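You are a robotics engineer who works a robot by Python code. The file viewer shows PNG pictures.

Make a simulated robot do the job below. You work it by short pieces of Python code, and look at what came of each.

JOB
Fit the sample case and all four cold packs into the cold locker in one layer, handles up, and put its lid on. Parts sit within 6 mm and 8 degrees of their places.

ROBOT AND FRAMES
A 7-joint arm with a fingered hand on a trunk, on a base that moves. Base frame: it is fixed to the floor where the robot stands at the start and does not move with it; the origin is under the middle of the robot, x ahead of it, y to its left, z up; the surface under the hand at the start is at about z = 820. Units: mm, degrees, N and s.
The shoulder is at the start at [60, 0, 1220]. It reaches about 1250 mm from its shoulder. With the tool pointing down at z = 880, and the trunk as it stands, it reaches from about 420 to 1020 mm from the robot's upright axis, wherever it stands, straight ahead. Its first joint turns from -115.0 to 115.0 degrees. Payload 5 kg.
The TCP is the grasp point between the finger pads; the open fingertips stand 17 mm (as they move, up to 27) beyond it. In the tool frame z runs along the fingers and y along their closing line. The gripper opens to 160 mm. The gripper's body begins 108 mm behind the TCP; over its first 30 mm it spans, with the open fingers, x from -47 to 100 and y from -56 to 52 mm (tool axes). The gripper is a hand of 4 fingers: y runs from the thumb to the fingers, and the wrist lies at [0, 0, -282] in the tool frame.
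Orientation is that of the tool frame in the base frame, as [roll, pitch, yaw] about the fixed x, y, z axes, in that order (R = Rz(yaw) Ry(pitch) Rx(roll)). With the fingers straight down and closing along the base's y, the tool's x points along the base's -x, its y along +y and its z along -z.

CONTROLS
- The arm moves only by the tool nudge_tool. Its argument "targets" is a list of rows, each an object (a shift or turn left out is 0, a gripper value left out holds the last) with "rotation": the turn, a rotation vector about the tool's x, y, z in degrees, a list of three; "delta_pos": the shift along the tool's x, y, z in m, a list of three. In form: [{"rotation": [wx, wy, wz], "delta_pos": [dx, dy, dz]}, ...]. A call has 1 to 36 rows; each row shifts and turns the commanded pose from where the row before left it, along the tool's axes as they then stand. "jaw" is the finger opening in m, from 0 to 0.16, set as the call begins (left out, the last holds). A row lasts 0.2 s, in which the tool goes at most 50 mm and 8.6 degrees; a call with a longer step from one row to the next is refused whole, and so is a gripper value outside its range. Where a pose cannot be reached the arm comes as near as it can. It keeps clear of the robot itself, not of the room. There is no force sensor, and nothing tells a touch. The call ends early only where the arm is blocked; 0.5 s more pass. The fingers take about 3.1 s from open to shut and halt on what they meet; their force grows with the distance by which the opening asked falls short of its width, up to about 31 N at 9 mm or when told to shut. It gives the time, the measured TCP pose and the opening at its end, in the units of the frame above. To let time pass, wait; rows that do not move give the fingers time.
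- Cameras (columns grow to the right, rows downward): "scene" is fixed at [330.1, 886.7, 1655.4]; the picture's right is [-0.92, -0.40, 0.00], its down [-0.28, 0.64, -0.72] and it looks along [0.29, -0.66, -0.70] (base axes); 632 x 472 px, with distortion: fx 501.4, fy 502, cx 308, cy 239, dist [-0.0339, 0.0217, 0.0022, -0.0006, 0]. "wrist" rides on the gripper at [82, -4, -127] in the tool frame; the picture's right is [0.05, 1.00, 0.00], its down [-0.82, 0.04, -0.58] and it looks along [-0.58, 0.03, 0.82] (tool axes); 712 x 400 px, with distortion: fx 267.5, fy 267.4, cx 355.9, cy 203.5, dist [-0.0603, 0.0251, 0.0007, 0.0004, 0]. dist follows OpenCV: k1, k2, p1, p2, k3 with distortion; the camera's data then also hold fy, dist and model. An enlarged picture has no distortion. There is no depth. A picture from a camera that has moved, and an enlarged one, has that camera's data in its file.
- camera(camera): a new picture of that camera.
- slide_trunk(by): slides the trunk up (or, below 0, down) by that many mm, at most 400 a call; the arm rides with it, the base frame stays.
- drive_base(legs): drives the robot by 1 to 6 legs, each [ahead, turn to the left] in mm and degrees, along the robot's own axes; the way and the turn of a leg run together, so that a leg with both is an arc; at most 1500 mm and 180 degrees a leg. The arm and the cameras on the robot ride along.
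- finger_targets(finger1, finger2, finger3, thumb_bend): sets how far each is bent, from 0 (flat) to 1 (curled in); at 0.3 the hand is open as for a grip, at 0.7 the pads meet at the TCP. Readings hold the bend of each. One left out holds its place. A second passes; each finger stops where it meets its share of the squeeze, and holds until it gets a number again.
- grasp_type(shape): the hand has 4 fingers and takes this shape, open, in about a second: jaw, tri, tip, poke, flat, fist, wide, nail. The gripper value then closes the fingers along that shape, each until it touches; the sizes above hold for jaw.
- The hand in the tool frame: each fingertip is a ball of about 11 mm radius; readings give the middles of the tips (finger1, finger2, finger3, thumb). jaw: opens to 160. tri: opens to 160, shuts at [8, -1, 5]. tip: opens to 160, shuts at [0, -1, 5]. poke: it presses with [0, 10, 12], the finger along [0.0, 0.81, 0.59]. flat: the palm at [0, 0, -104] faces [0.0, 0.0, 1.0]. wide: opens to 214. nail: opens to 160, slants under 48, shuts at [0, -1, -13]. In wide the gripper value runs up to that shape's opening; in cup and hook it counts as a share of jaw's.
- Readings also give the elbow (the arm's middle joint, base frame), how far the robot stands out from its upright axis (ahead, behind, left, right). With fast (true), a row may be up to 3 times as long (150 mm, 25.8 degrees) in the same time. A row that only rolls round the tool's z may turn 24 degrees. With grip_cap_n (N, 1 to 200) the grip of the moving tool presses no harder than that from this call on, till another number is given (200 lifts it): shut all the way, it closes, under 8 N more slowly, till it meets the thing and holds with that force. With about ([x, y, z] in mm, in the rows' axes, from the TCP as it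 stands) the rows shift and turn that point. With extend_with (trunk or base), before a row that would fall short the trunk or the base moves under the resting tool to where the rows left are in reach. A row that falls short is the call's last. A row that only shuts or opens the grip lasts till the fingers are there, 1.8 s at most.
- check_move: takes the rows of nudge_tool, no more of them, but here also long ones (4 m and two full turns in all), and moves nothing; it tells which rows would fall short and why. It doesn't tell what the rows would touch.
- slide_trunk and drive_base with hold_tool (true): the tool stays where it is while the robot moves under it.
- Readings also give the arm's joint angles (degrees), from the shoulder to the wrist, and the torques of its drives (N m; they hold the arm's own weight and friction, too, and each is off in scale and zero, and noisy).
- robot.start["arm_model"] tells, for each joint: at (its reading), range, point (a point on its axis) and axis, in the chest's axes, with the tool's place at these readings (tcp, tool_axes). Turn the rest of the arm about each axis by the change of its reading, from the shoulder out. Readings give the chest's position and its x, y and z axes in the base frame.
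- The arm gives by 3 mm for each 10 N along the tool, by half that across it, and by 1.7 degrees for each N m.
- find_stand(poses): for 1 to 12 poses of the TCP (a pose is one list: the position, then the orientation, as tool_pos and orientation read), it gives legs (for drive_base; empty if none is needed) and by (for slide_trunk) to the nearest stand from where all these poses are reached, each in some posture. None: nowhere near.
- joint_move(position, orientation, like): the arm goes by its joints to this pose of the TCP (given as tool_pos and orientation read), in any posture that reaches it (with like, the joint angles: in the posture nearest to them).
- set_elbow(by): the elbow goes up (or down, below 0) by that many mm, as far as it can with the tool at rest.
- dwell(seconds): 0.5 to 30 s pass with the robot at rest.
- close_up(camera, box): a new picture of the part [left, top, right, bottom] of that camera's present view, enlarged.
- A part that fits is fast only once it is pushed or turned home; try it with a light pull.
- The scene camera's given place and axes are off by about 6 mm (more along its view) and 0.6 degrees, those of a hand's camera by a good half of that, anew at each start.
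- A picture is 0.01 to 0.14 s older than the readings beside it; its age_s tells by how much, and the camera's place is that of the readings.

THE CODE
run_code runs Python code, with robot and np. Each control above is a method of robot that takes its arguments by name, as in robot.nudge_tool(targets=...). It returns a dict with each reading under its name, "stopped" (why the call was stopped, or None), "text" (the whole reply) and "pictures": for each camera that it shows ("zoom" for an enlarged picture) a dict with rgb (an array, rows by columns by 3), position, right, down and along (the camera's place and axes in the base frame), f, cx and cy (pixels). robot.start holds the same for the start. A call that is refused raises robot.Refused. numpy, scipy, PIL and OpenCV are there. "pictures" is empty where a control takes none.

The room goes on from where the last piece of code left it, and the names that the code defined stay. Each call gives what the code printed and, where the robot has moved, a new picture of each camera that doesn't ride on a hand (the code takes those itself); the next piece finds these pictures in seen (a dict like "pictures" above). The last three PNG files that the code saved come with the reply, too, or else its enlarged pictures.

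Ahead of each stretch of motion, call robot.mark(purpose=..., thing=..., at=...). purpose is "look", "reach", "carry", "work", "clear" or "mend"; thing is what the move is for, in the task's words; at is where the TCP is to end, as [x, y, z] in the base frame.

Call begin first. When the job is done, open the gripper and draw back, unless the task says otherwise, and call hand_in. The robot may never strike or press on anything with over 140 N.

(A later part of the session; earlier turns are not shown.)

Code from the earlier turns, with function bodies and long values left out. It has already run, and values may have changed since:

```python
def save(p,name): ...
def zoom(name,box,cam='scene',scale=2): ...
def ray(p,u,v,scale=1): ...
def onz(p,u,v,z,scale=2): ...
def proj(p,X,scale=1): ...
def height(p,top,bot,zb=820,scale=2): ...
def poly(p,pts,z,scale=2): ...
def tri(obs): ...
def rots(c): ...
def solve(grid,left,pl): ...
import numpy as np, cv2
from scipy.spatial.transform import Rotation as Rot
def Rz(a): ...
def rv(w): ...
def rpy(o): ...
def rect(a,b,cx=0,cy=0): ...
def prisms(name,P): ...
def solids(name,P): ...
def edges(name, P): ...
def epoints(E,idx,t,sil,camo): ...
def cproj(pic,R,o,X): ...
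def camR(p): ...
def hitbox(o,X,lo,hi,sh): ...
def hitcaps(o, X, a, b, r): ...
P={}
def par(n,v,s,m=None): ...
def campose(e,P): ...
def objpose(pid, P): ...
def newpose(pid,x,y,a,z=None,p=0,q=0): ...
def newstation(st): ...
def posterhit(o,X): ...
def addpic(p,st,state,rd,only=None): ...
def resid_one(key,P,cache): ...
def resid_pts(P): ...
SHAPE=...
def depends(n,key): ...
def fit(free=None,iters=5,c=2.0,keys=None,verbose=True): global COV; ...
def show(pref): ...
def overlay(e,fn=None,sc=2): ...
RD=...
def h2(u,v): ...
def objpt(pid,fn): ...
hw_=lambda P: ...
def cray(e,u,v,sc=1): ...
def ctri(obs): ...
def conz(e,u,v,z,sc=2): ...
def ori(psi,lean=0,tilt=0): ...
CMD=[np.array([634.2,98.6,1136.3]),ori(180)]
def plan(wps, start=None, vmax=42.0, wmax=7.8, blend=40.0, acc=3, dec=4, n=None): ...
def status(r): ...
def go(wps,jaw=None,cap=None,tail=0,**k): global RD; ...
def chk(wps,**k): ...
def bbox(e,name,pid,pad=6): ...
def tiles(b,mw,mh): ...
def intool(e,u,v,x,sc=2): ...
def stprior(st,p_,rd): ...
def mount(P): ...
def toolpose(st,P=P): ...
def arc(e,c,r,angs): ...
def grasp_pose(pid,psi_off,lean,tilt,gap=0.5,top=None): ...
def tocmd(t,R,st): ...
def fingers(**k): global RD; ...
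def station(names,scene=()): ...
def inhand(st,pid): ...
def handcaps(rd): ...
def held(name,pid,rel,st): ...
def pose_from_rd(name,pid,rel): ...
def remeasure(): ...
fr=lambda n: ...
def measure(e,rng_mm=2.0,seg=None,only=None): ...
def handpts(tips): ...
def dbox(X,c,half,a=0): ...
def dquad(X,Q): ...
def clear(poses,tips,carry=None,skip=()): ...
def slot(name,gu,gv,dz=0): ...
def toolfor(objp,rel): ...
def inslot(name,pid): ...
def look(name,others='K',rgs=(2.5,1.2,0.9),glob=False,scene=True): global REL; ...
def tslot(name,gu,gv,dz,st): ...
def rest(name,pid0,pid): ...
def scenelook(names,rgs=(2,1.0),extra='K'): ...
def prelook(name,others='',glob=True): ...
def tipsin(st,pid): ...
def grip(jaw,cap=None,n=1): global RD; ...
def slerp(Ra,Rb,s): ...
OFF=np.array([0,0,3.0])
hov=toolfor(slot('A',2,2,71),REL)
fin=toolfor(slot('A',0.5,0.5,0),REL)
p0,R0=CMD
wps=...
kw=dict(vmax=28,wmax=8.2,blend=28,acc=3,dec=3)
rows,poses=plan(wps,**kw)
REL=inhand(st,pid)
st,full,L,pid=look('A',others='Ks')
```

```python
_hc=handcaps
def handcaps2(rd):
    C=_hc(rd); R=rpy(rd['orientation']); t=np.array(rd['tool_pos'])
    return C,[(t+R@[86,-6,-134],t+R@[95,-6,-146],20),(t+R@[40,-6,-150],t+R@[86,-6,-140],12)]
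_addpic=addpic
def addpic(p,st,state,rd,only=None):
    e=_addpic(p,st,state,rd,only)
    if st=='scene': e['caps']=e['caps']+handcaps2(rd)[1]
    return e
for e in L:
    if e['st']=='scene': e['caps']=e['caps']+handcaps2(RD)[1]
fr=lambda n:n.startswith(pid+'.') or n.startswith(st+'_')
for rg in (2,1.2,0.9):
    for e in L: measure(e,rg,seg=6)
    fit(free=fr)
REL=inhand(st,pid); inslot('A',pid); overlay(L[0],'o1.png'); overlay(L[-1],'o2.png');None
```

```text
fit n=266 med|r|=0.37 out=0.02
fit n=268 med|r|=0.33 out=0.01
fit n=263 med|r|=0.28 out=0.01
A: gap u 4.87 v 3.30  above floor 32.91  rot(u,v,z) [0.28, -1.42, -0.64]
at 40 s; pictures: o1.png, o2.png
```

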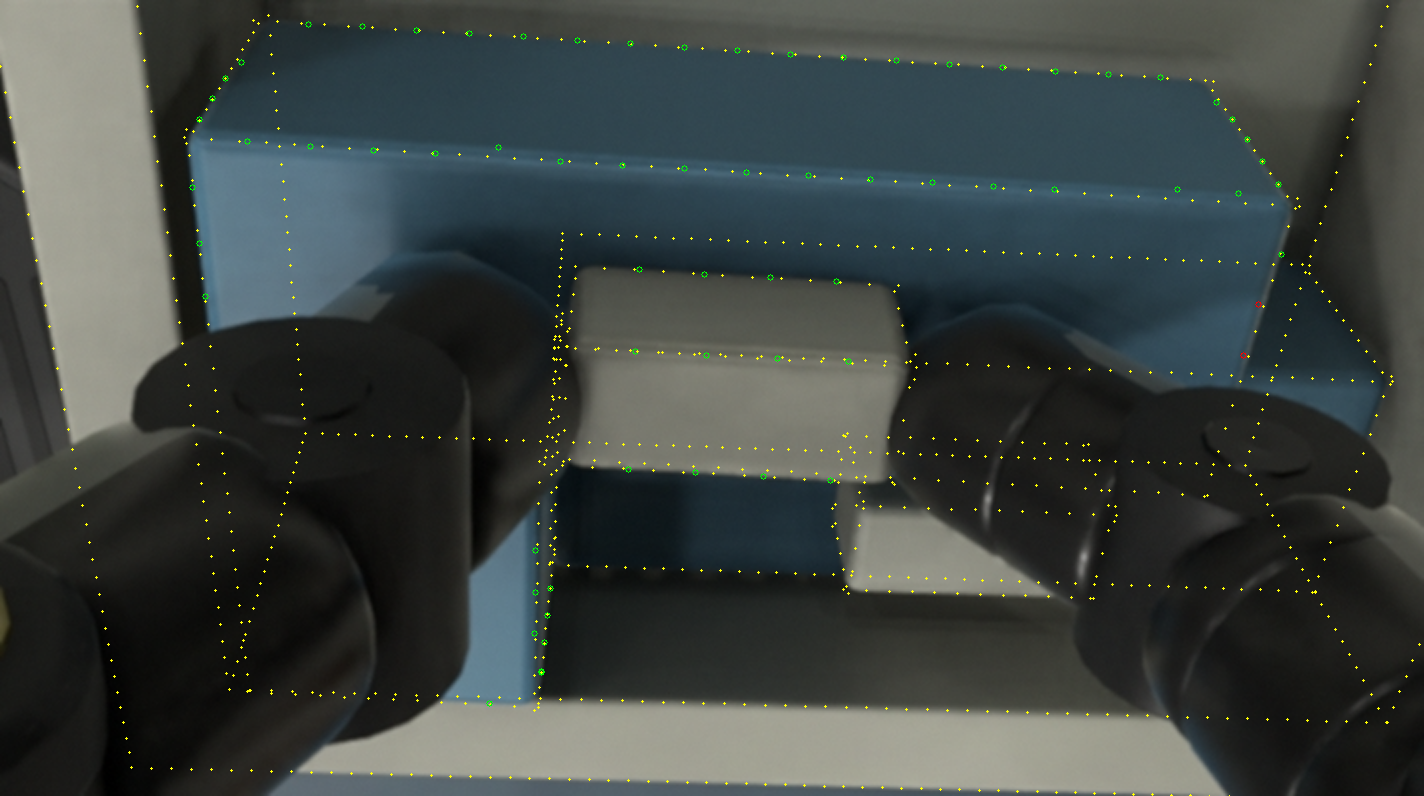

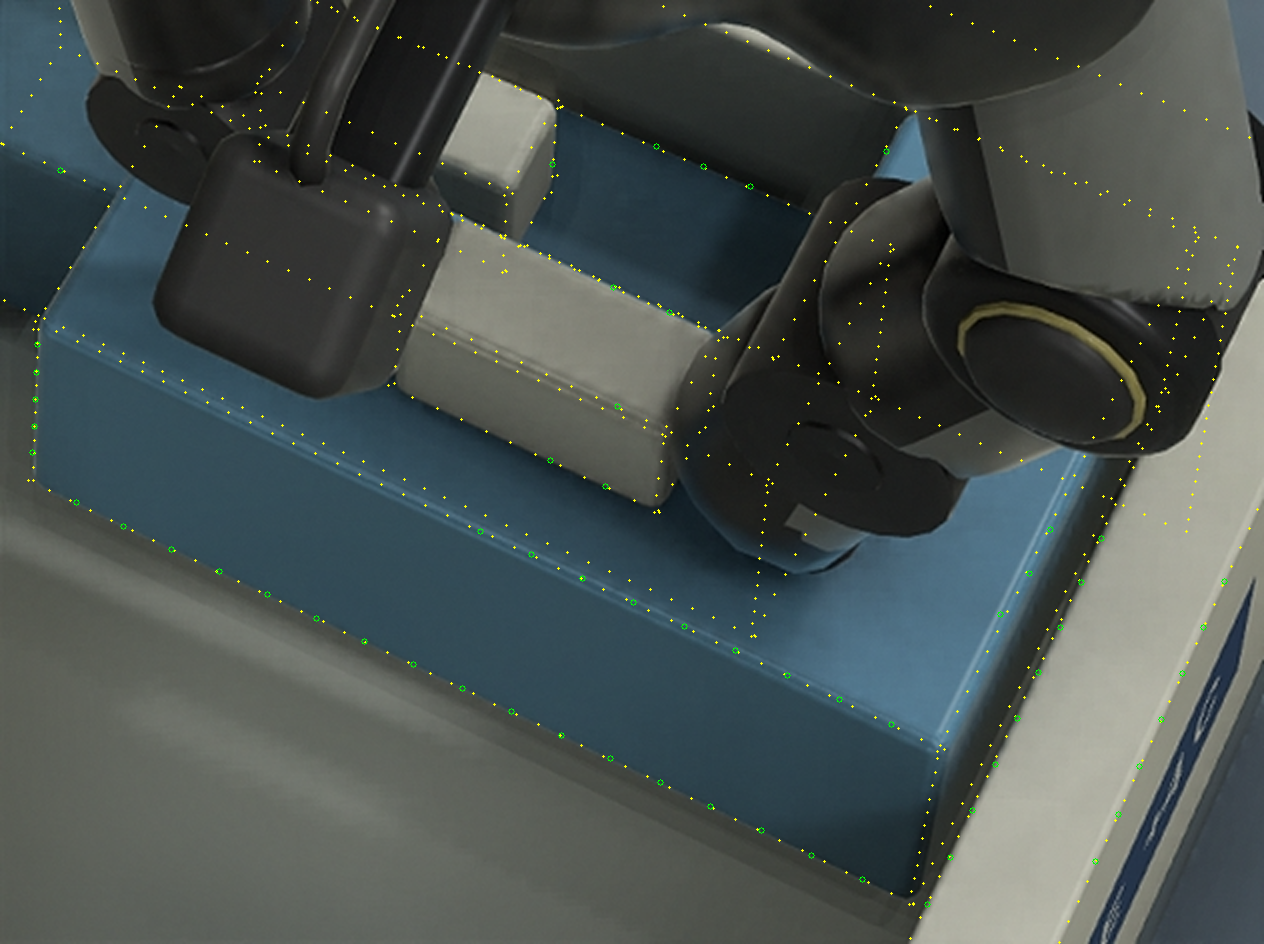

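```python
r=go([tslot('A',1.8,2.2,34,st),tslot('A',1.5,1.8,27,st),tslot('A',1.0,1.0,3.0,st)],vmax=7,blend=2,acc=2,dec=2)
st,full,L,pid=look('A',others='Ks',rgs=(2.5,1.5,1.2,0.9))
overlay(L[0],'o1.png');overlay(L[-1],'o3.png');None
```

```text
rows 7
t 41.7 pos [462.3, 442.2, 895.8] err [ 1.1 -0.9 -4.8] rot err [-0.03, -0.18, 0.02] open 135.1 stopped None
  tips [[30.3, 123.8, -14.0], [0.2, 29.7, 9.7], [-29.8, 124.6, -15.2], [0.4, -22.0, 8.9]] bend [0.02, 0.6, 0.01, 0.7]
  q [-57.3, 41.6, -11.5, 112.8, 15.3, 28.0, 38.6] tq [-0.08, -34.41, -2.35, -7.81, -0.11, 0.07, -0.26] elbow [263.4, 300.9, 1565.1] chest [0.6, -0.1, 1224.0]
[]
fit n=204 med|r|=0.31 out=0.02
A16.x=467.11(0.08)  A16.y=444.55(0.09)  A16.a=175.97(0.10)  A16.z=838.24(0.17)  A16.p=2.62(0.13)  A16.q=-0.96(0.21)  w15_0=-0.97(0.13)  w15_1=-0.63(0.15)  w15_2=-0.19(0.06)  w15_3=-0.02(0.04)  w15_4=0.19(0.04)  w15_5=-0.02(0.03)
A: gap u 1.45 v 1.66  above floor 3.25  rot(u,v,z) [2.68, -0.78, -0.39]
true-cmd [-0.2 -0.6 -4.5] [0.07, -0.04, -0.04] | top in tool [ 1.3  5.6 24.2] tips [array([-24.4,   0.1,  14.1]), array([27.3,  0. , 15.9])]
at 42 s; pictures: scene, o1.png, o3.png
```

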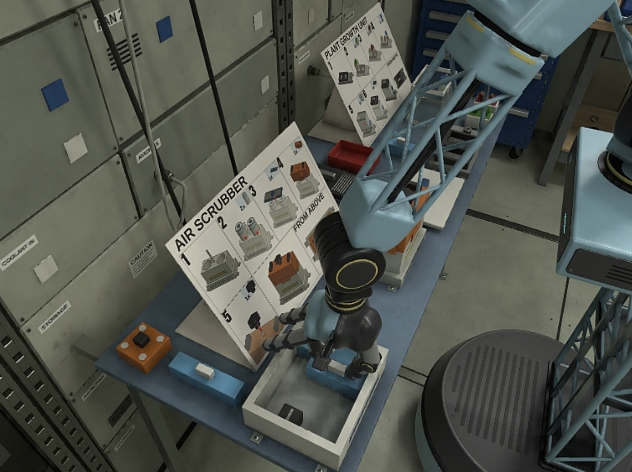

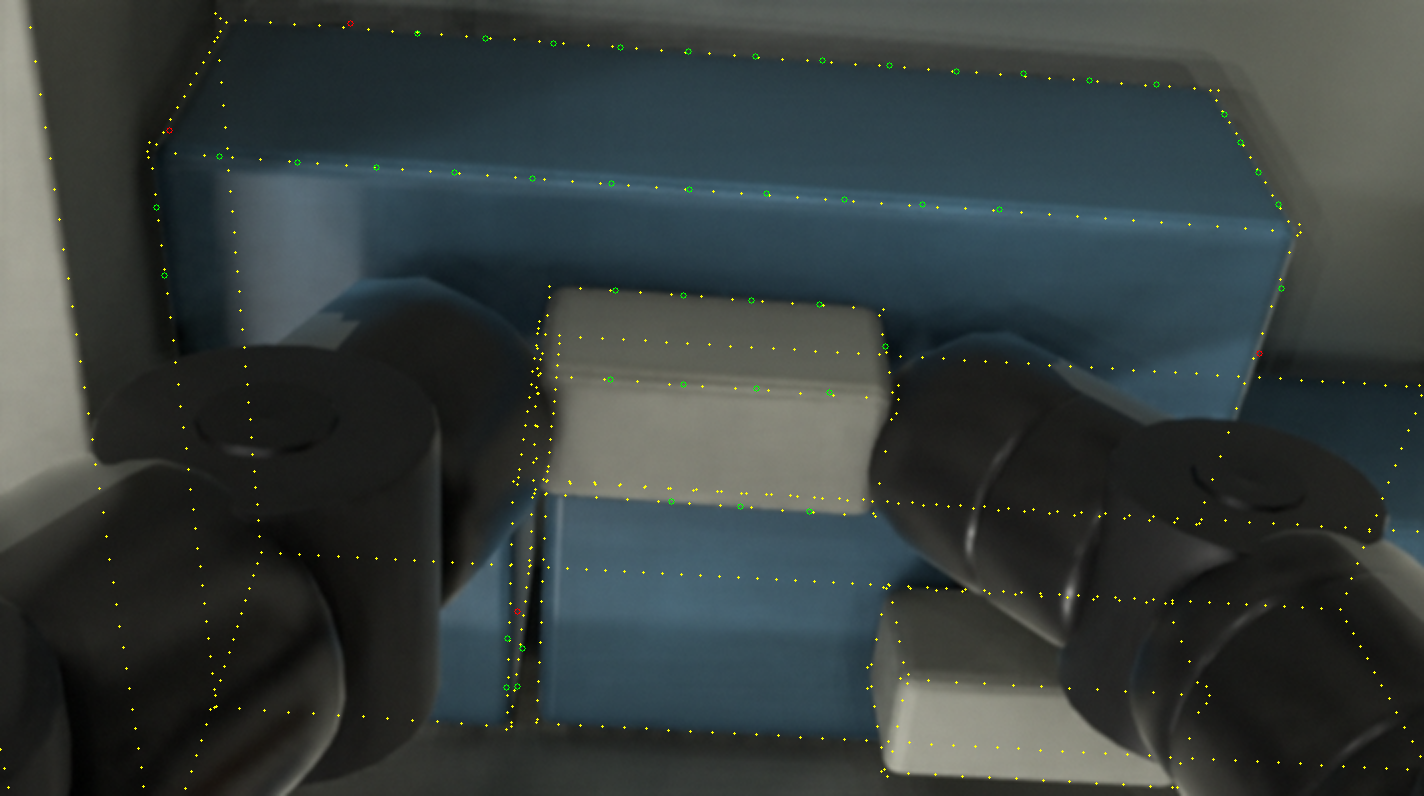

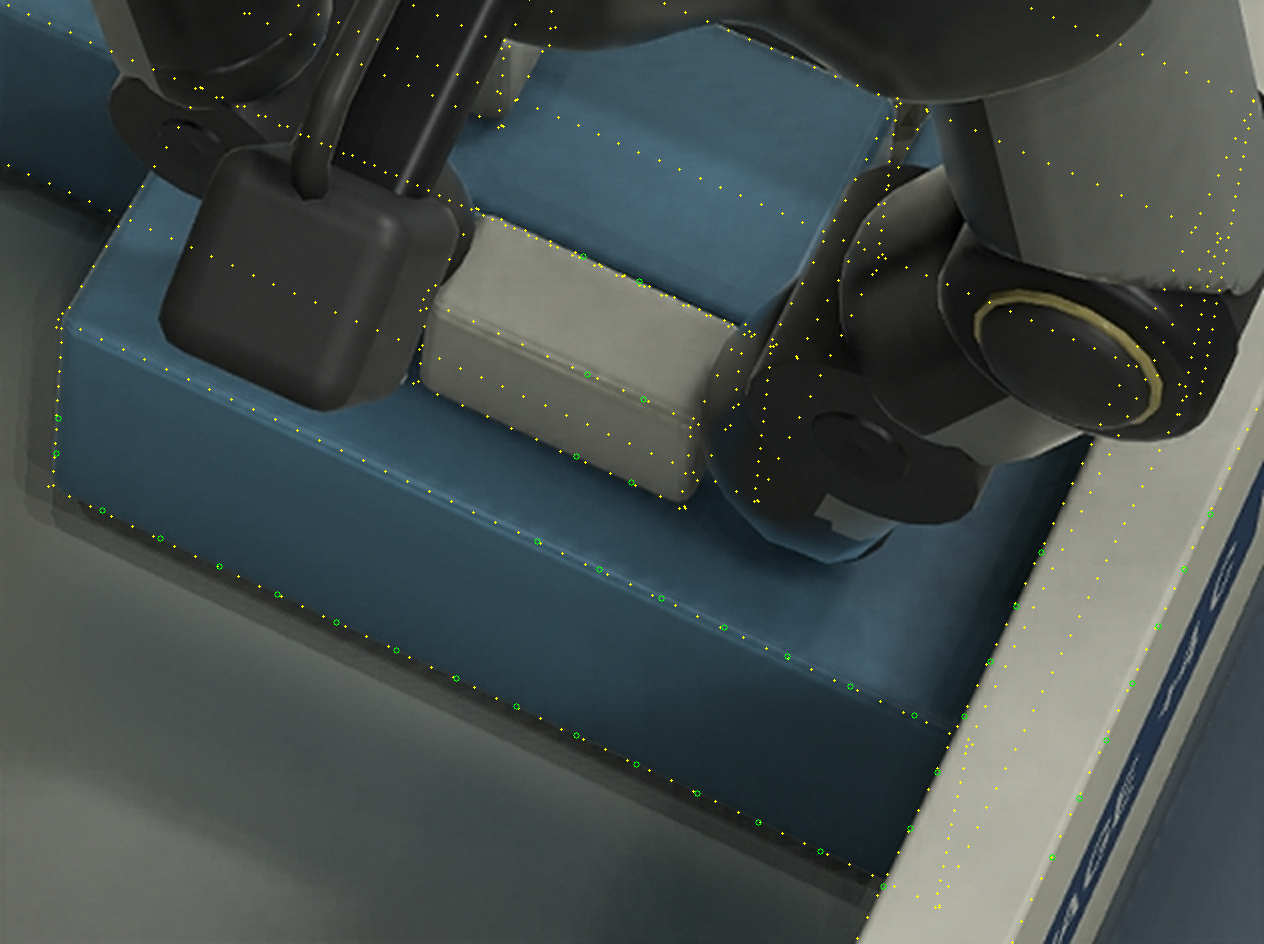

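```python
Rk,tk=objpose('K0',P)
r=go([(CMD[0]+Rk@[-1.0,0.5,-3.6],CMD[1])],n=2)
robot.mark(purpose='clear',thing='near L-shaped cold pack',at=[470,440,990])
r=fingers(finger2=0.56,thumb_bend=0.635)
rest('A',pid,'Ain'); st,full,L=station('AsK',scene='A')
for rg in (2.5,1.5,1):
    for e in L: measure(e,rg,seg=7)
    fit(free=lambda n:n.startswith(('Ain.','sin.',st+'_')))
inslot('A','Ain'); inslot('s','sin'); tipsin(st,'Ain'); overlay(L[0],'o1.png');overlay(L[-1],'o3.png');None
```

```text
rows 2
t 42.3 pos [461.8, 443.1, 893.3] err [ 1.6 -0.6 -3.7] rot err [-0.03, -0.18, 0.02] open 135.1 stopped None
  tips [[30.3, 123.8, -14.0], [0.2, 29.7, 9.7], [-29.8, 124.6, -15.2], [0.0, -20.6, 8.7]] bend [0.02, 0.59, 0.01, 0.7]
  q [-57.2, 42.1, -11.4, 112.6, 15.4, 27.8, 38.6] tq [-1.12, -33.53, -2.11, -7.35, -0.15, -0.23, -0.2] elbow [265.6, 303.3, 1562.7] chest [0.4, -0.3, 1224.0]
[]
t 43.6 pos [460.9, 443.9, 890.8] err [ 0.7  0.2 -6.2] rot err [-0.03, -0.18, 0.02] open 143.9 stopped None
  tips [[30.4, 127.0, -16.8], [0.1, 38.6, 5.6], [-30.1, 126.6, -16.8], [0.1, -28.0, 4.7]] bend [0.0, 0.56, 0.0, 0.63]
  q [-57.2, 42.2, -11.4, 112.6, 15.4, 27.7, 38.6] tq [-0.74, -34.63, -2.18, -8.32, -0.06, -0.22, -0.2] elbow [264.9, 305.2, 1562.8] chest [0.5, -0.2, 1223.9]
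fit n=330 med|r|=0.48 out=0.01
fit n=332 med|r|=0.49 out=0.02
fit n=326 med|r|=0.46 out=0.01
A: gap u 1.17 v 0.17  above floor 0.00  rot(u,v,z) [0.0, 0.0, -0.2]
s: gap u 0.21 v 0.48  above floor 0.00  rot(u,v,z) [0.0, 0.0, -0.24]
tips in part frame [array([-33.2,  -0.1,  16.6]), array([33.4,  0. , 17.9])]
at 44 s; pictures: scene, o1.png, o3.png
```

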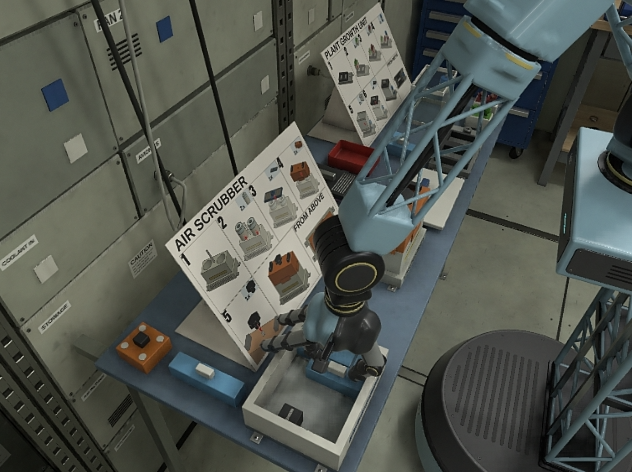

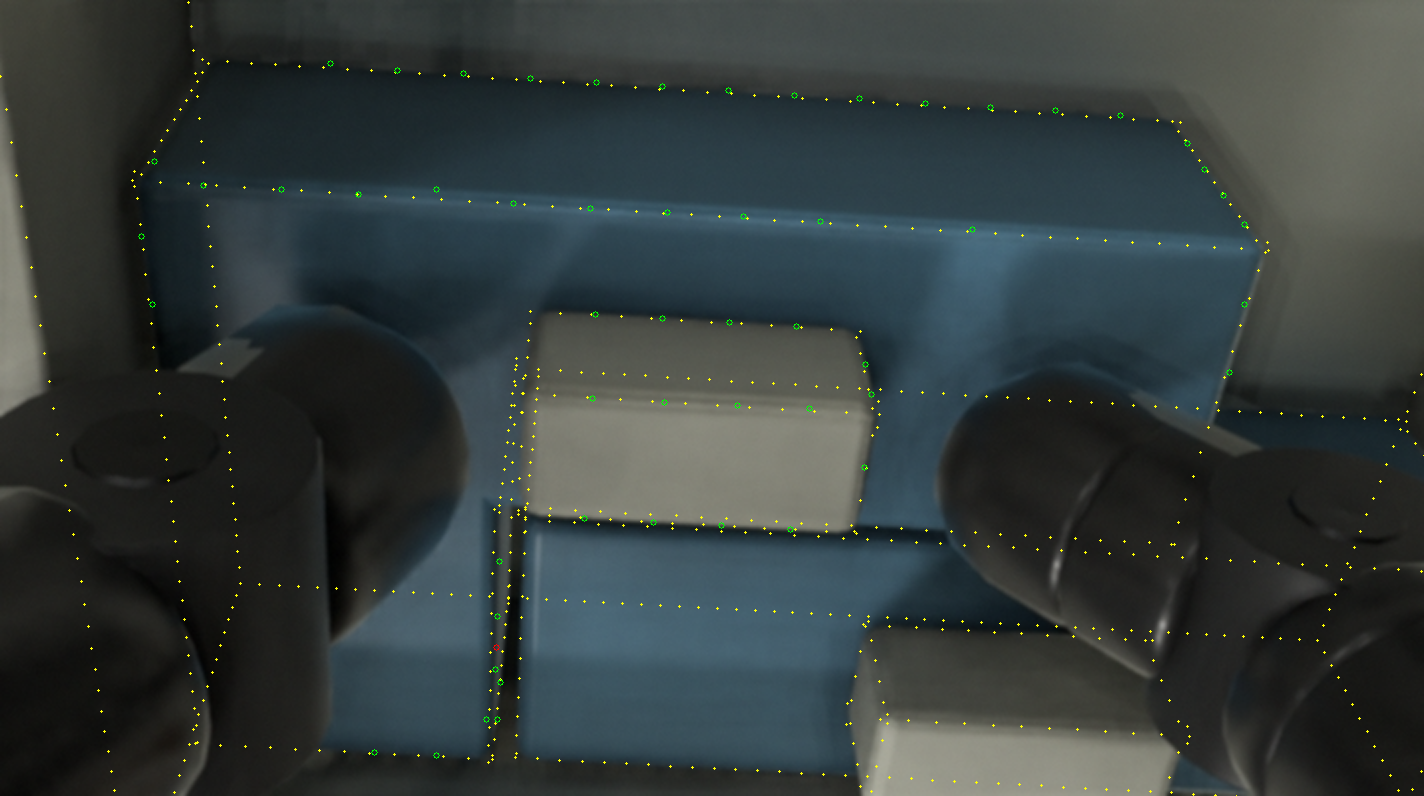

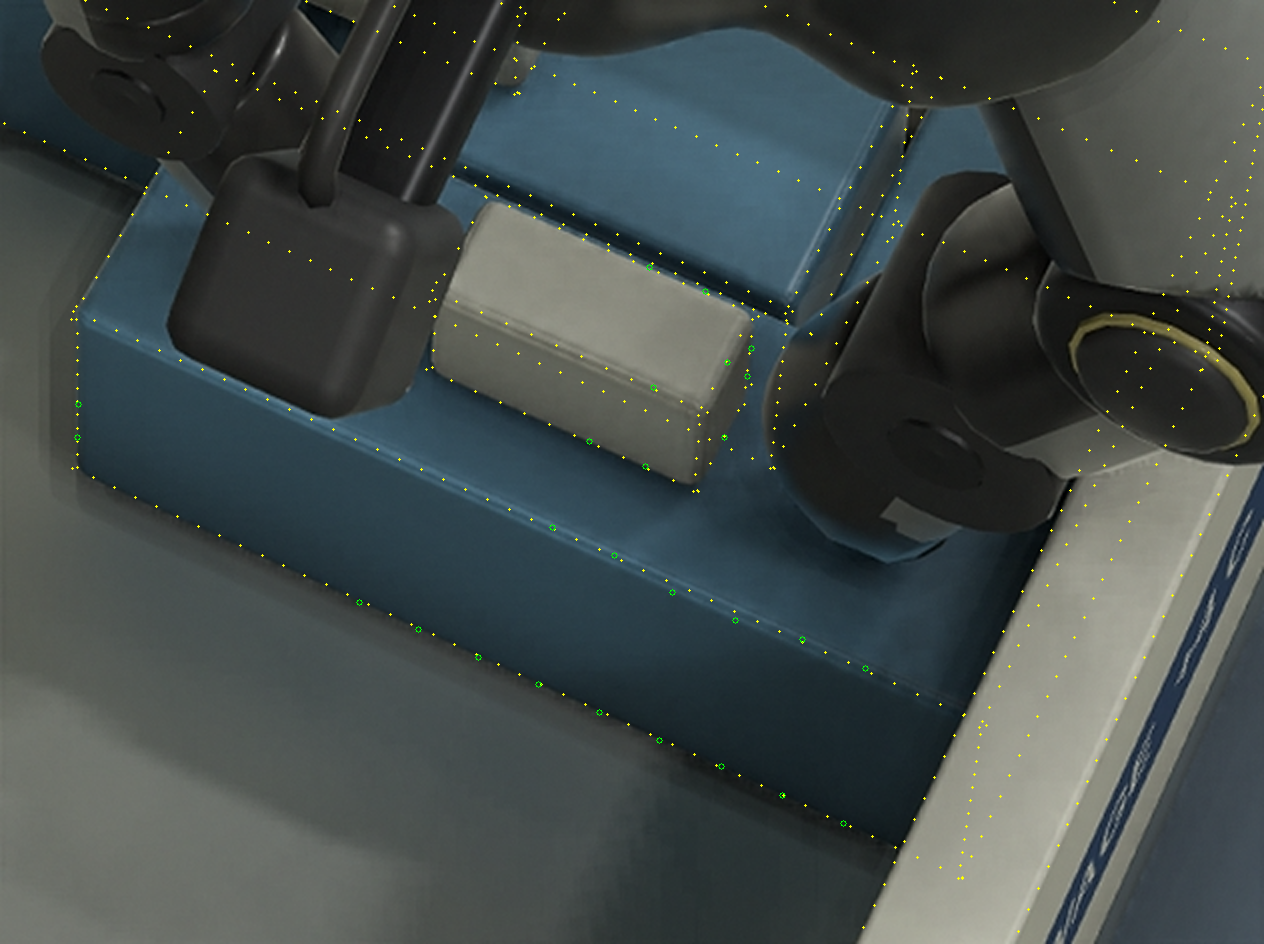

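```python
def grasp2(pid,psi_off,lean,tilt,tips,h=14.2,lat=0.0):
    Ro,to=objpose(pid,P); R=ori(P[pid+'.a']+psi_off,lean,tilt); f,t_=np.array(tips[1]),np.array(tips[3])
    mid=np.array([0,(f[1]-11+t_[1]+13)/2,(f[2]+t_[2])/2]); t=to+Ro@[0,lat,0]-R@mid
    t[2]=to[2]+P['H']+h-(R@np.array([0,t_[1],t_[2]]))[2]; return t,R
TP=RD['fingertips']
for lean in (4,7,10):
    G,RG=grasp2('I0',90,lean,1.0,TP); print(lean,G); clear([(G-RG[:,2]*d,RG) for d in (0,20,40,60,80,100)],TP,skip='I')
OFF=np.array([0,0,4.5]); G,RG=grasp2('I0',90,7,1.0,TP)
p0,R0=CMD
wps=[(p0+[0,0,58],R0),(np.array([500,525,965.]),slerp(R0,RG,0.4)),(np.array([620,555,955.]),RG),(G-RG[:,2]*62+OFF,RG),(G-RG[:,2]*30+OFF,RG)]
kw=dict(vmax=34,blend=30,acc=4,dec=4)
rows,poses=plan(wps,**kw); print(len(rows)); clear([(p-OFF,R) for p,R in poses[2:]],TP); chk(wps,**kw)
```

```text
4 [676.1 532.4 873.9]
clearance {'poster1': (np.float64(17.9), 0, [-35.0, 42.0, -119.0]), 'O': (np.float64(20.3), 0, [30.0, 127.0, -17.0]), 'K': (np.float64(29.6), 0, [0.0, -64.0, -54.0])}
7 [676.1 532.7 873.9]
clearance {'poster1': (np.float64(24.6), 0, [-35.0, 42.0, -119.0]), 'O': (np.float64(20.0), 0, [30.0, 127.0, -17.0]), 'K': (np.float64(29.4), 0, [0.0, -64.0, -54.0])}
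10 [676.1 532.9 873.9]
clearance {'poster1': (np.float64(31.3), 0, [-35.0, 42.0, -119.0]), 'O': (np.float64(19.8), 0, [30.0, 127.0, -17.0]), 'K': (np.float64(29.1), 0, [0.0, -64.0, -54.0])}
15
clearance {'A': (np.float64(32.6), 0, [0.0, -28.0, 5.0]), 'K': (np.float64(26.1), 0, [0.0, -28.0, 5.0]), 's': (np.float64(39.5), 0, [0.0, 39.0, 6.0]), 'poster1': (np.float64(22.9), 5, [-30.0, 127.0, -17.0]), 'I': (np.float64(19.8), 12, [0.0, -28.0, 5.0])}
15 every row is in reach
fingertips at the last pose, as now bent (base frame): [[804.0, 562.0, 919.0], [714.0, 534.0, 898.0], [800.0, 502.0, 926.0], [648.0, 538.0, 898.0]]
at 44 s; pictures: scene
```

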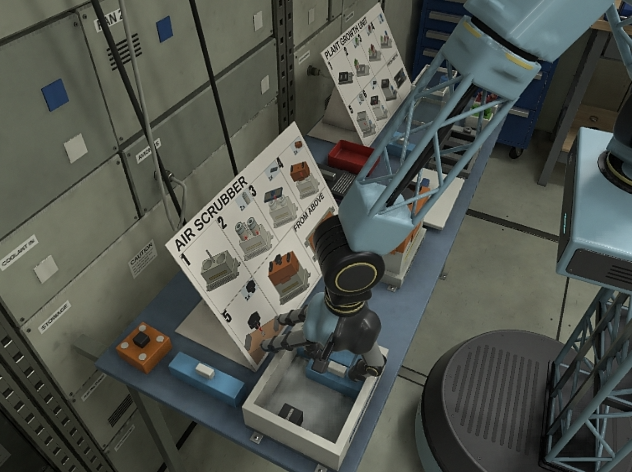

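```python
G,RG=grasp2('I0',90,5,1.0,TP)
wps=[(p0+[0,0,58],R0),(np.array([500,530,965.]),slerp(R0,RG,0.4)),(np.array([620,558,955.]),RG),(G-RG[:,2]*62+OFF,RG),(G-RG[:,2]*30+OFF,RG)]
rows,poses=plan(wps,**kw); clear([(p-OFF,R) for p,R in poses[2:]],TP)
robot.mark(purpose='reach',thing='long cold pack',at=G.round(0).tolist())
r=go(wps,cap=200,**kw)
st,full,L=prelook('I','O'); overlay(full,'o1.png');overlay(L[0],'o2.png');None
```

```text
clearance {'A': (np.float64(33.0), 0, [0.0, -28.0, 5.0]), 'K': (np.float64(26.6), 0, [0.0, -28.0, 5.0]), 's': (np.float64(40.0), 0, [0.0, 39.0, 6.0]), 'poster1': (np.float64(24.0), 12, [-35.0, 42.0, -119.0]), 'I': (np.float64(19.9), 12, [0.0, -28.0, 5.0])}
rows 15
t 47.1 pos [677.0, 536.6, 904.4] err [ 1.3  1.5 -3.9] rot err [0.1, -0.01, 0.03] open 142.1 stopped None
  tips [[30.7, 124.7, -15.5], [0.1, 38.6, 5.6], [-29.7, 124.9, -15.0], [0.2, -27.0, 4.6]] bend [0.0, 0.56, 0.0, 0.63]
  q [-51.5, 59.9, -16.5, 70.9, 12.7, 53.8, 38.4] tq [-0.91, -45.41, -4.14, -12.04, -0.14, -0.26, -0.17] elbow [351.2, 347.3, 1434.5] chest [0.5, -0.1, 1224.3]
[]
fit n=3614 med|r|=0.36 out=0.01
zt=820.61(1.24)  wc0=-2.69(0.19)  wc1=1.61(0.80)  wc2=3.82(0.96)  wc3=0.27(0.02)  wc4=-0.03(0.03)  wc5=-0.52(0.04)  I0.x=682.11(0.25)  I0.y=531.93(0.24)  I0.a=-3.59(0.05)  w17_0=0.53(0.31)  w17_1=-0.03(0.31)  w17_2=-0.40(0.18)  w17_3=-0.01(0.06)  w17_4=-0.02(0.04)  w17_5=0.09(0.03)
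true [678.2 535.8 904. ] true-cmd [ 2.5  0.6 -4.3] [0.14, 0.02, 0.03]
at 47 s; pictures: scene, o1.png, o2.png
```

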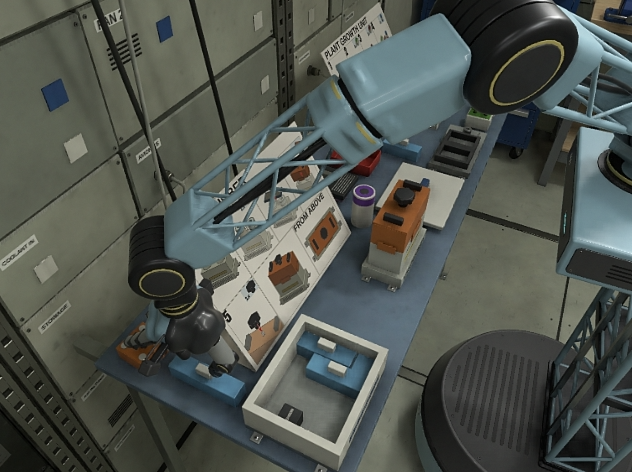

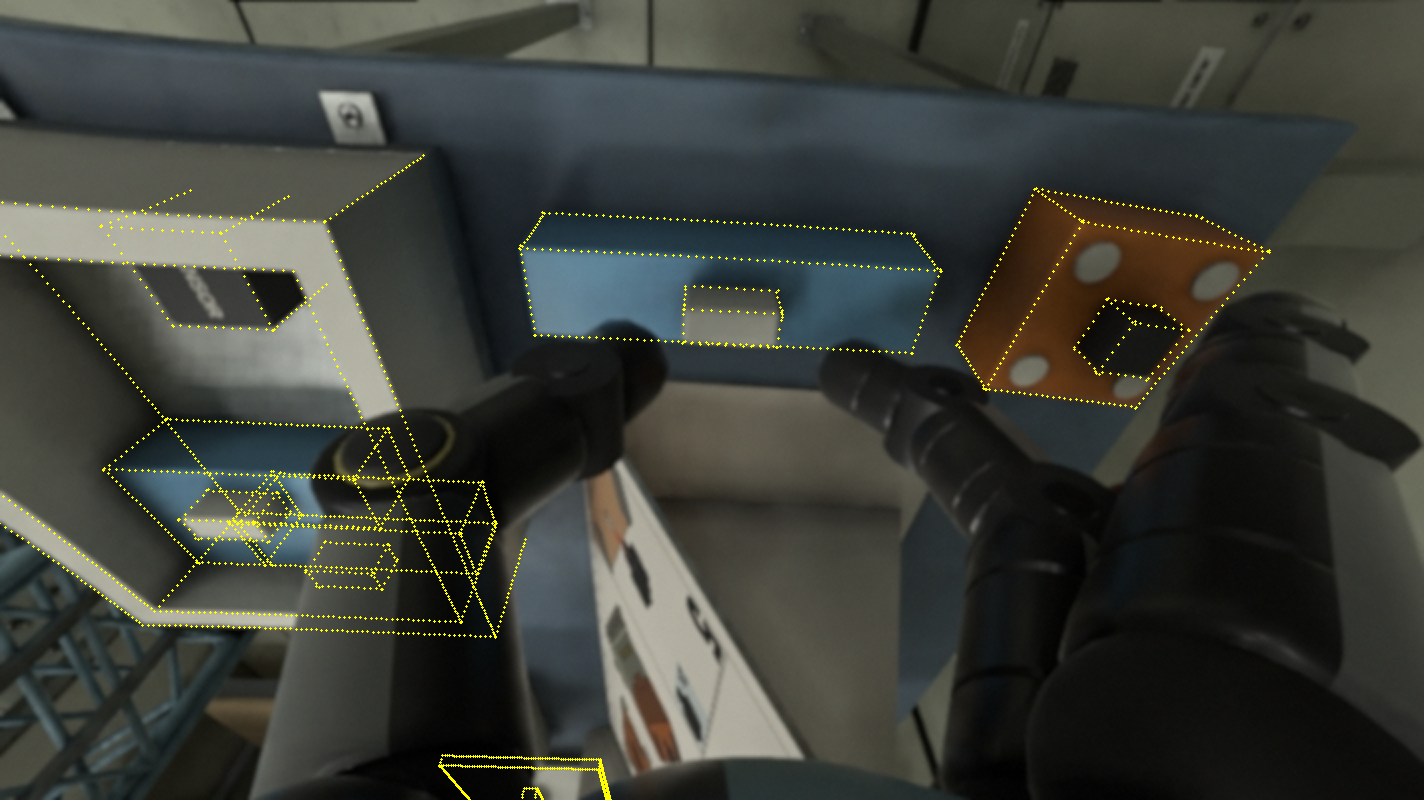

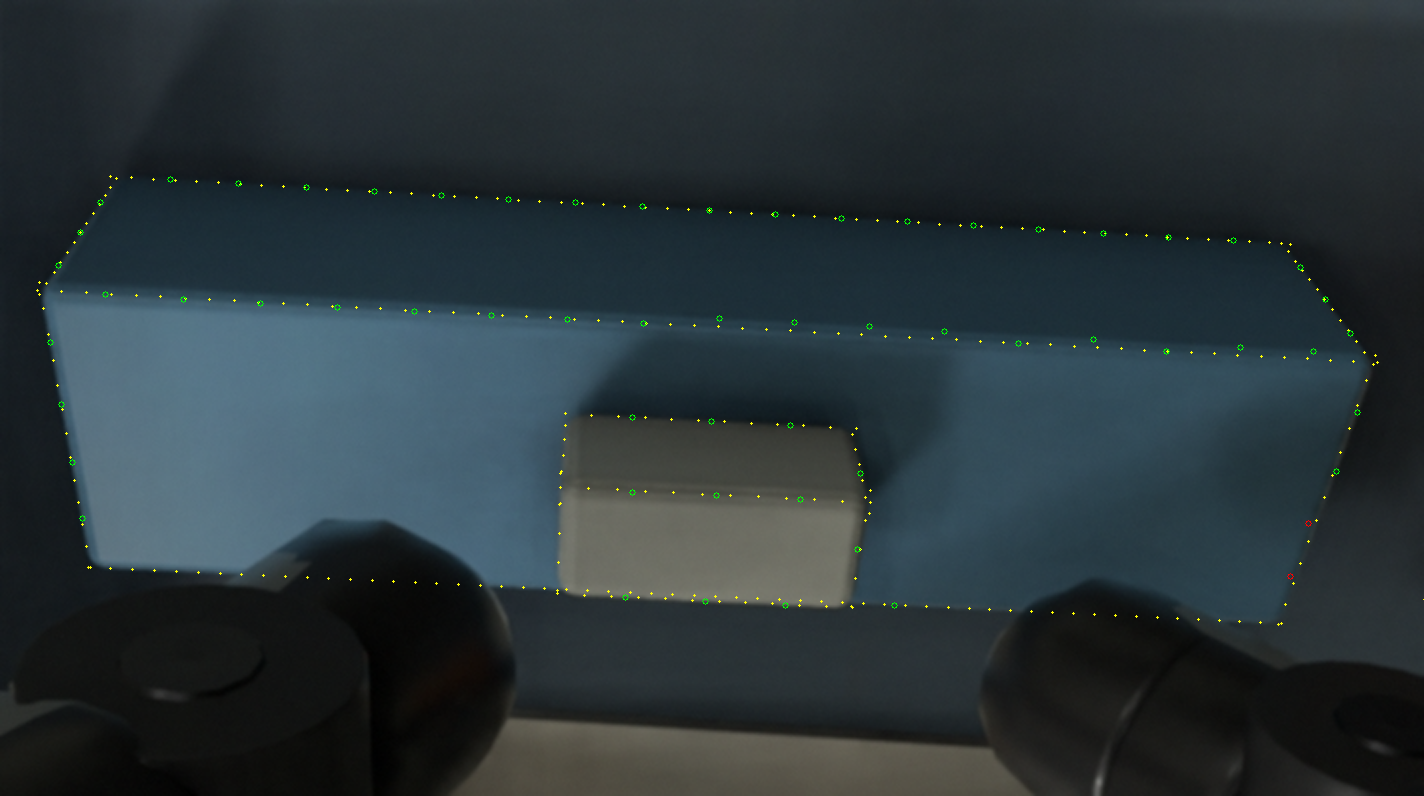

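```python
TPg=[0,[0,36.5,5.8],0,[0,-28.0,4.6]]
G,RG=grasp2('I0',90,5,1.0,TPg,h=13.8)
r=go([tocmd(G,RG,st)],vmax=14,acc=2,dec=3)
st,full,L=prelook('I','O',glob=False); tipsin(st,'I0'); overlay(L[0],'o1.png');None
```

```text
rows 5
t 48.6 pos [674.0, 533.3, 873.6] err [-0.3  1.2 -3.8] rot err [0.02, -0.18, 0.03] open 141.1 stopped None
  tips [[30.7, 124.7, -15.5], [0.1, 38.6, 5.6], [-29.7, 124.9, -15.0], [-0.2, -26.9, 3.4]] bend [0.0, 0.56, 0.0, 0.63]
  q [-51.5, 61.8, -16.2, 71.3, 12.7, 51.7, 38.6] tq [0.67, -43.29, -4.3, -11.15, -0.22, -0.26, -0.24] elbow [356.5, 352.7, 1420.2] chest [0.5, -0.3, 1224.3]
[]
fit n=311 med|r|=0.22 out=0.02
zt=820.61(0.00)  wc0=-2.69(0.00)  wc1=1.61(0.00)  wc2=3.82(0.00)  wc3=0.27(0.00)  wc4=-0.03(0.00)  wc5=-0.52(0.00)  I0.x=682.11(0.03)  I0.y=531.93(0.02)  I0.a=-3.59(0.03)  w18_0=0.74(0.17)  w18_1=0.59(0.16)  w18_2=-0.94(0.13)  w18_3=0.09(0.06)  w18_4=-0.04(0.05)  w18_5=0.03(0.03)
true [675.2 532.6 873.5] true-cmd [ 0.9  0.5 -3.9] [0.07, -0.03, 0.07]
tips in part frame [array([31.8, -0.1, 14.4]), array([-33.8,  -0.4,  15.5])]
at 49 s; pictures: scene, o1.png
```

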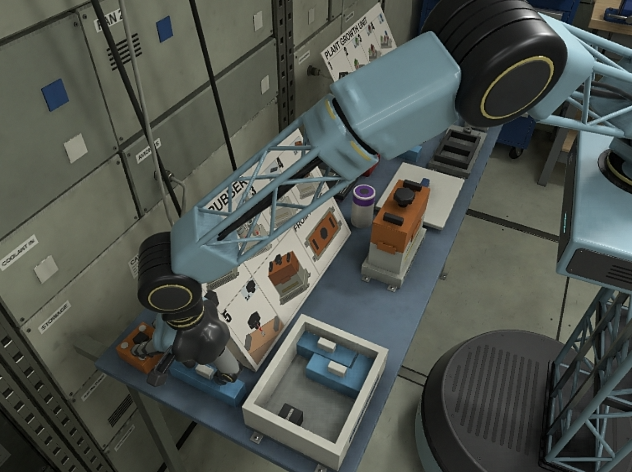

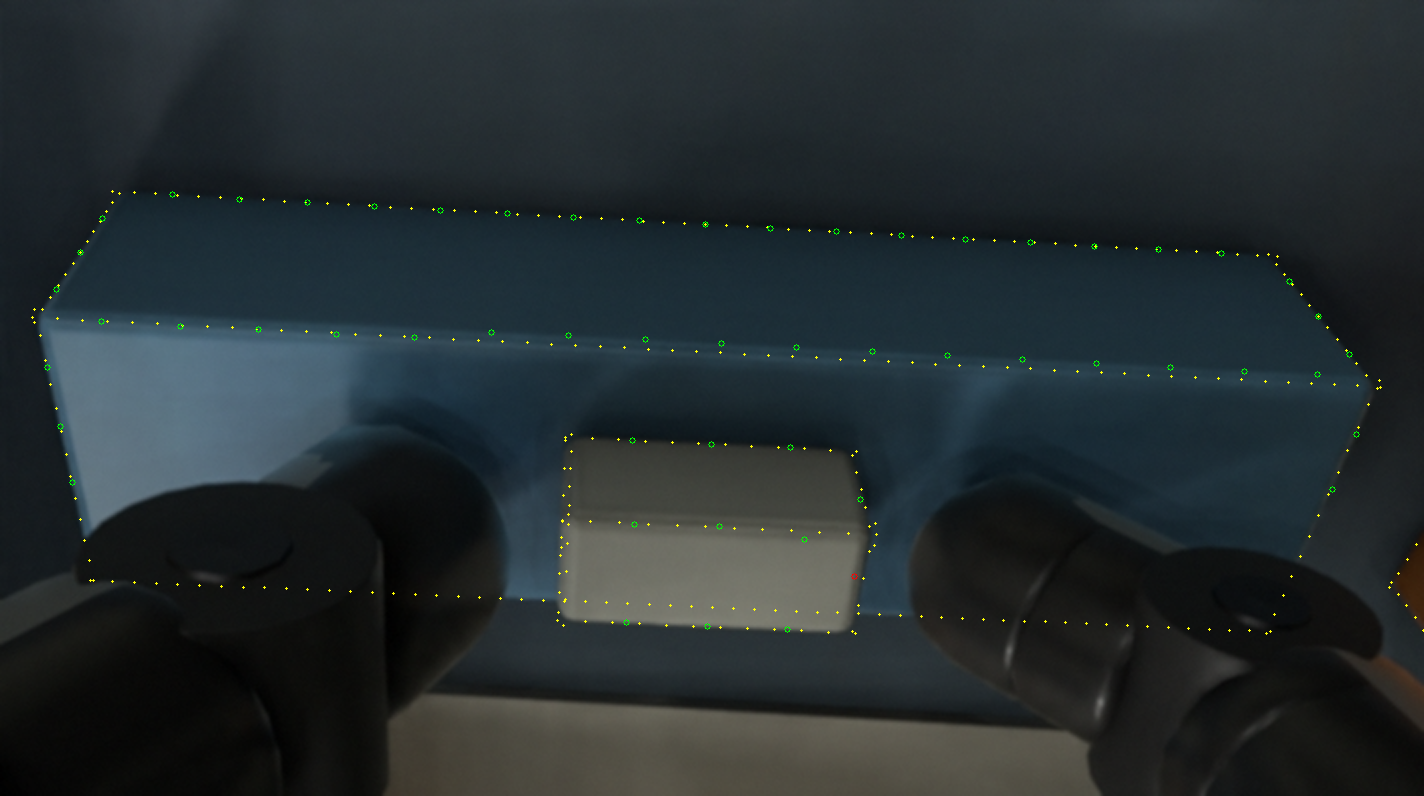

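```python
r=fingers(finger2=0.7,thumb_bend=0.72)
REL=inhand(st,'I0'); REL=(REL[0],REL[1]+[0,0,2])
st,full,L,pid=look('I',others='O',scene=False); overlay(L[0],'o1.png')
OFF=np.array([0,0,4.5])
hov=toolfor(slot('I',2.5,2.0,76),REL); fin=toolfor(slot('I',0.5,0.5,0),REL); print(hov[0],fin[0],Rot.from_matrix(hov[1]).as_euler('xyz',degrees=True))
p0,R0=CMD
wps=[(p0+[0,5,60],R0),(np.array([640,552,985.]),slerp(R0,hov[1],0.3)),(hov[0]+OFF+[12,8,14],slerp(R0,hov[1],0.9)),(hov[0]+OFF,hov[1])]
kw=dict(vmax=26,wmax=8,blend=26,acc=3,dec=3)
rows,poses=plan(wps,**kw); print(len(rows)); clear([(p-OFF,R) for p,R in poses],RD['fingertips'],('I',REL)); clear([fin],RD['fingertips'],None,skip='I'); chk(wps,**kw)
```

```text
t 49.7 pos [675.6, 532.6, 875.2] err [ 1.3  0.5 -2.2] rot err [-0.11, -0.77, 0.19] open 133.1 stopped None
  tips [[30.7, 124.7, -15.5], [0.3, 30.7, 11.0], [-29.7, 124.9, -15.0], [0.3, -17.5, 5.5]] bend [0.0, 0.58, 0.0, 0.69]
  q [-51.9, 61.5, -16.6, 71.8, 12.4, 51.0, 38.9] tq [-0.21, -39.36, -3.97, -9.07, -0.17, -0.42, -0.18] elbow [352.9, 352.5, 1422.3] chest [-0.0, -0.5, 1224.3]
fit n=108 med|r|=0.17 out=0.00
I17.x=683.40(0.14)  I17.y=531.68(0.22)  I17.a=-3.65(0.18)  I17.z=820.72(0.25)  I17.p=-0.01(0.16)  I17.q=0.25(0.41)  w19_0=-0.29(0.21)  w19_1=-0.00(0.25)  w19_2=-1.19(0.23)  w19_3=-0.03(0.06)  w19_4=0.02(0.06)  w19_5=0.03(0.06)
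I: gap u -137.31 v -45.18  above floor -13.91  rot(u,v,z) [0.18, 0.22, 89.97]
true-cmd [ 0.8  0.4 -0.9] [-0.08, -0.76, 0.14] | top in tool [ 1.7  7.8 22.3] tips [array([22.5, -0.3, 12.2]), array([-25.9,  -0. ,  16. ])]
[540.1 484.9 966.3] [542.2 486.2 890.3] [178.    5.1 176.5]
17
clearance {'poster1': (np.float64(20.3), 0, [-35.0, 42.0, -119.0]), 'O': (np.float64(24.1), 0, [31.0, 125.0, -16.0]), 'K': (np.float64(15.5), 4, [22.0, -65.0, 52.0]), 's': (np.float64(28.0), 16, [22.0, -65.0, 52.0])}
clearance {'A': (np.float64(15.5), 0, [0.0, -18.0, 6.0]), 'K': (np.float64(4.9), 0, [0.0, -18.0, 6.0]), 's': (np.float64(36.7), 0, [0.0, -40.0, -30.0])}
17 every row is in reach
fingertips at the last pose, as now bent (base frame): [[516.0, 612.0, 983.0], [543.0, 518.0, 956.0], [576.0, 608.0, 988.0], [540.0, 468.0, 960.0]]
at 50 s; pictures: scene, o1.png
```

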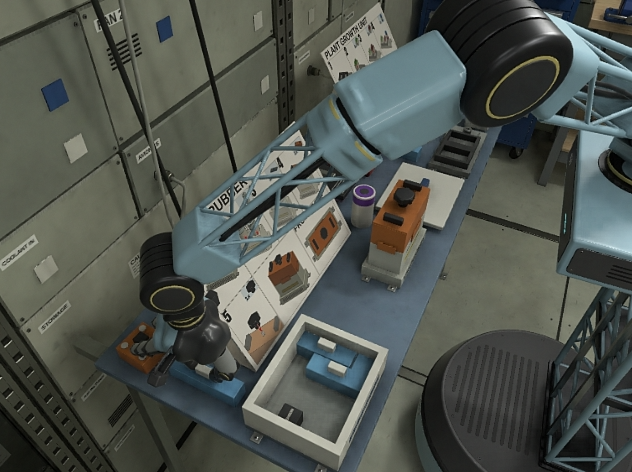

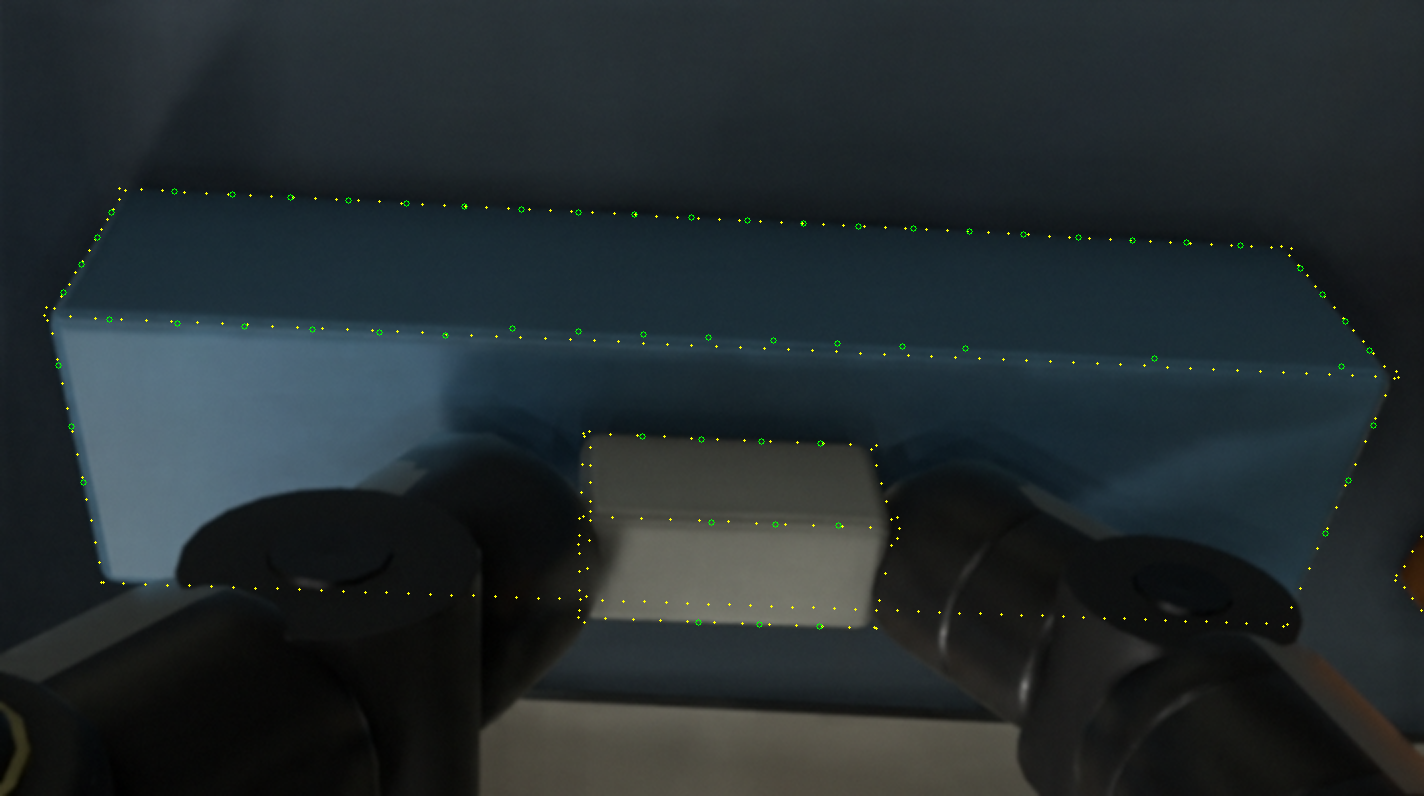

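```python
robot.mark(purpose='carry',thing='long cold pack',at=fin[0].round(0).tolist())
wps=[(p0+[0,5,78],R0),(np.array([640,552,992.]),slerp(R0,hov[1],0.3)),(hov[0]+OFF+[12,8,16],slerp(R0,hov[1],0.9)),(hov[0]+OFF,hov[1])]
rows,poses=plan(wps,**kw); clear([(p-OFF,R) for p,R in poses],RD['fingertips'],('I',REL))
r=go(wps,**kw)
st,full,L,pid=look('I',others='KsA',rgs=(4,2.5,1.5,1.2,0.9))
overlay(full,'o1.png');overlay(L[0],'o2.png');overlay(L[-1],'o3.png');print(len(L))
```

```text
clearance {'poster1': (np.float64(20.2), 0, [-35.0, 42.0, -119.0]), 'O': (np.float64(24.3), 0, [31.0, 125.0, -16.0]), 'K': (np.float64(16.9), 16, [5.0, 78.0, 58.0]), 's': (np.float64(28.0), 16, [22.0, -65.0, 52.0])}
rows 17
t 53.6 pos [539.6, 485.4, 967.3] err [-0.5  0.5 -3.5] rot err [-0.04, 0.05, 0.04] open 131.0 stopped None
  tips [[30.7, 124.7, -15.5], [0.0, 33.6, 14.2], [-29.7, 124.9, -15.0], [-0.7, -15.2, 4.8]] bend [0.0, 0.56, 0.0, 0.69]
  q [-43.1, 38.6, 4.2, 104.1, -9.6, 33.0, -32.5] tq [-1.08, -37.51, 1.55, -11.6, 0.09, -0.6, -0.16] elbow [308.8, 236.4, 1583.3] chest [-0.8, 0.8, 1223.4]
[]
fit n=237 med|r|=0.46 out=0.03
I18.x=543.77(0.05)  I18.y=488.98(0.07)  I18.a=85.89(0.06)  I18.z=909.94(0.13)  I18.p=-7.21(0.18)  I18.q=-0.94(0.13)  w20_0=1.28(0.16)  w20_1=0.02(0.18)  w20_2=-1.03(0.06)  w20_3=0.00(0.04)  w20_4=-0.02(0.04)  w20_5=-0.11(0.02)
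I: gap u -0.66 v 6.23  above floor 75.32  rot(u,v,z) [-7.13, -1.42, -0.5]
true-cmd [ 1.9 -0.  -3.3] [-0.1, 0.01, 0.04] | top in tool [ 1.4  7.6 24.4] tips [array([24.1, -0.5, 14.3]), array([-25.6,  -1.1,  15.9])]
7
at 54 s; pictures: scene, o1.png, o2.png, o3.png
```

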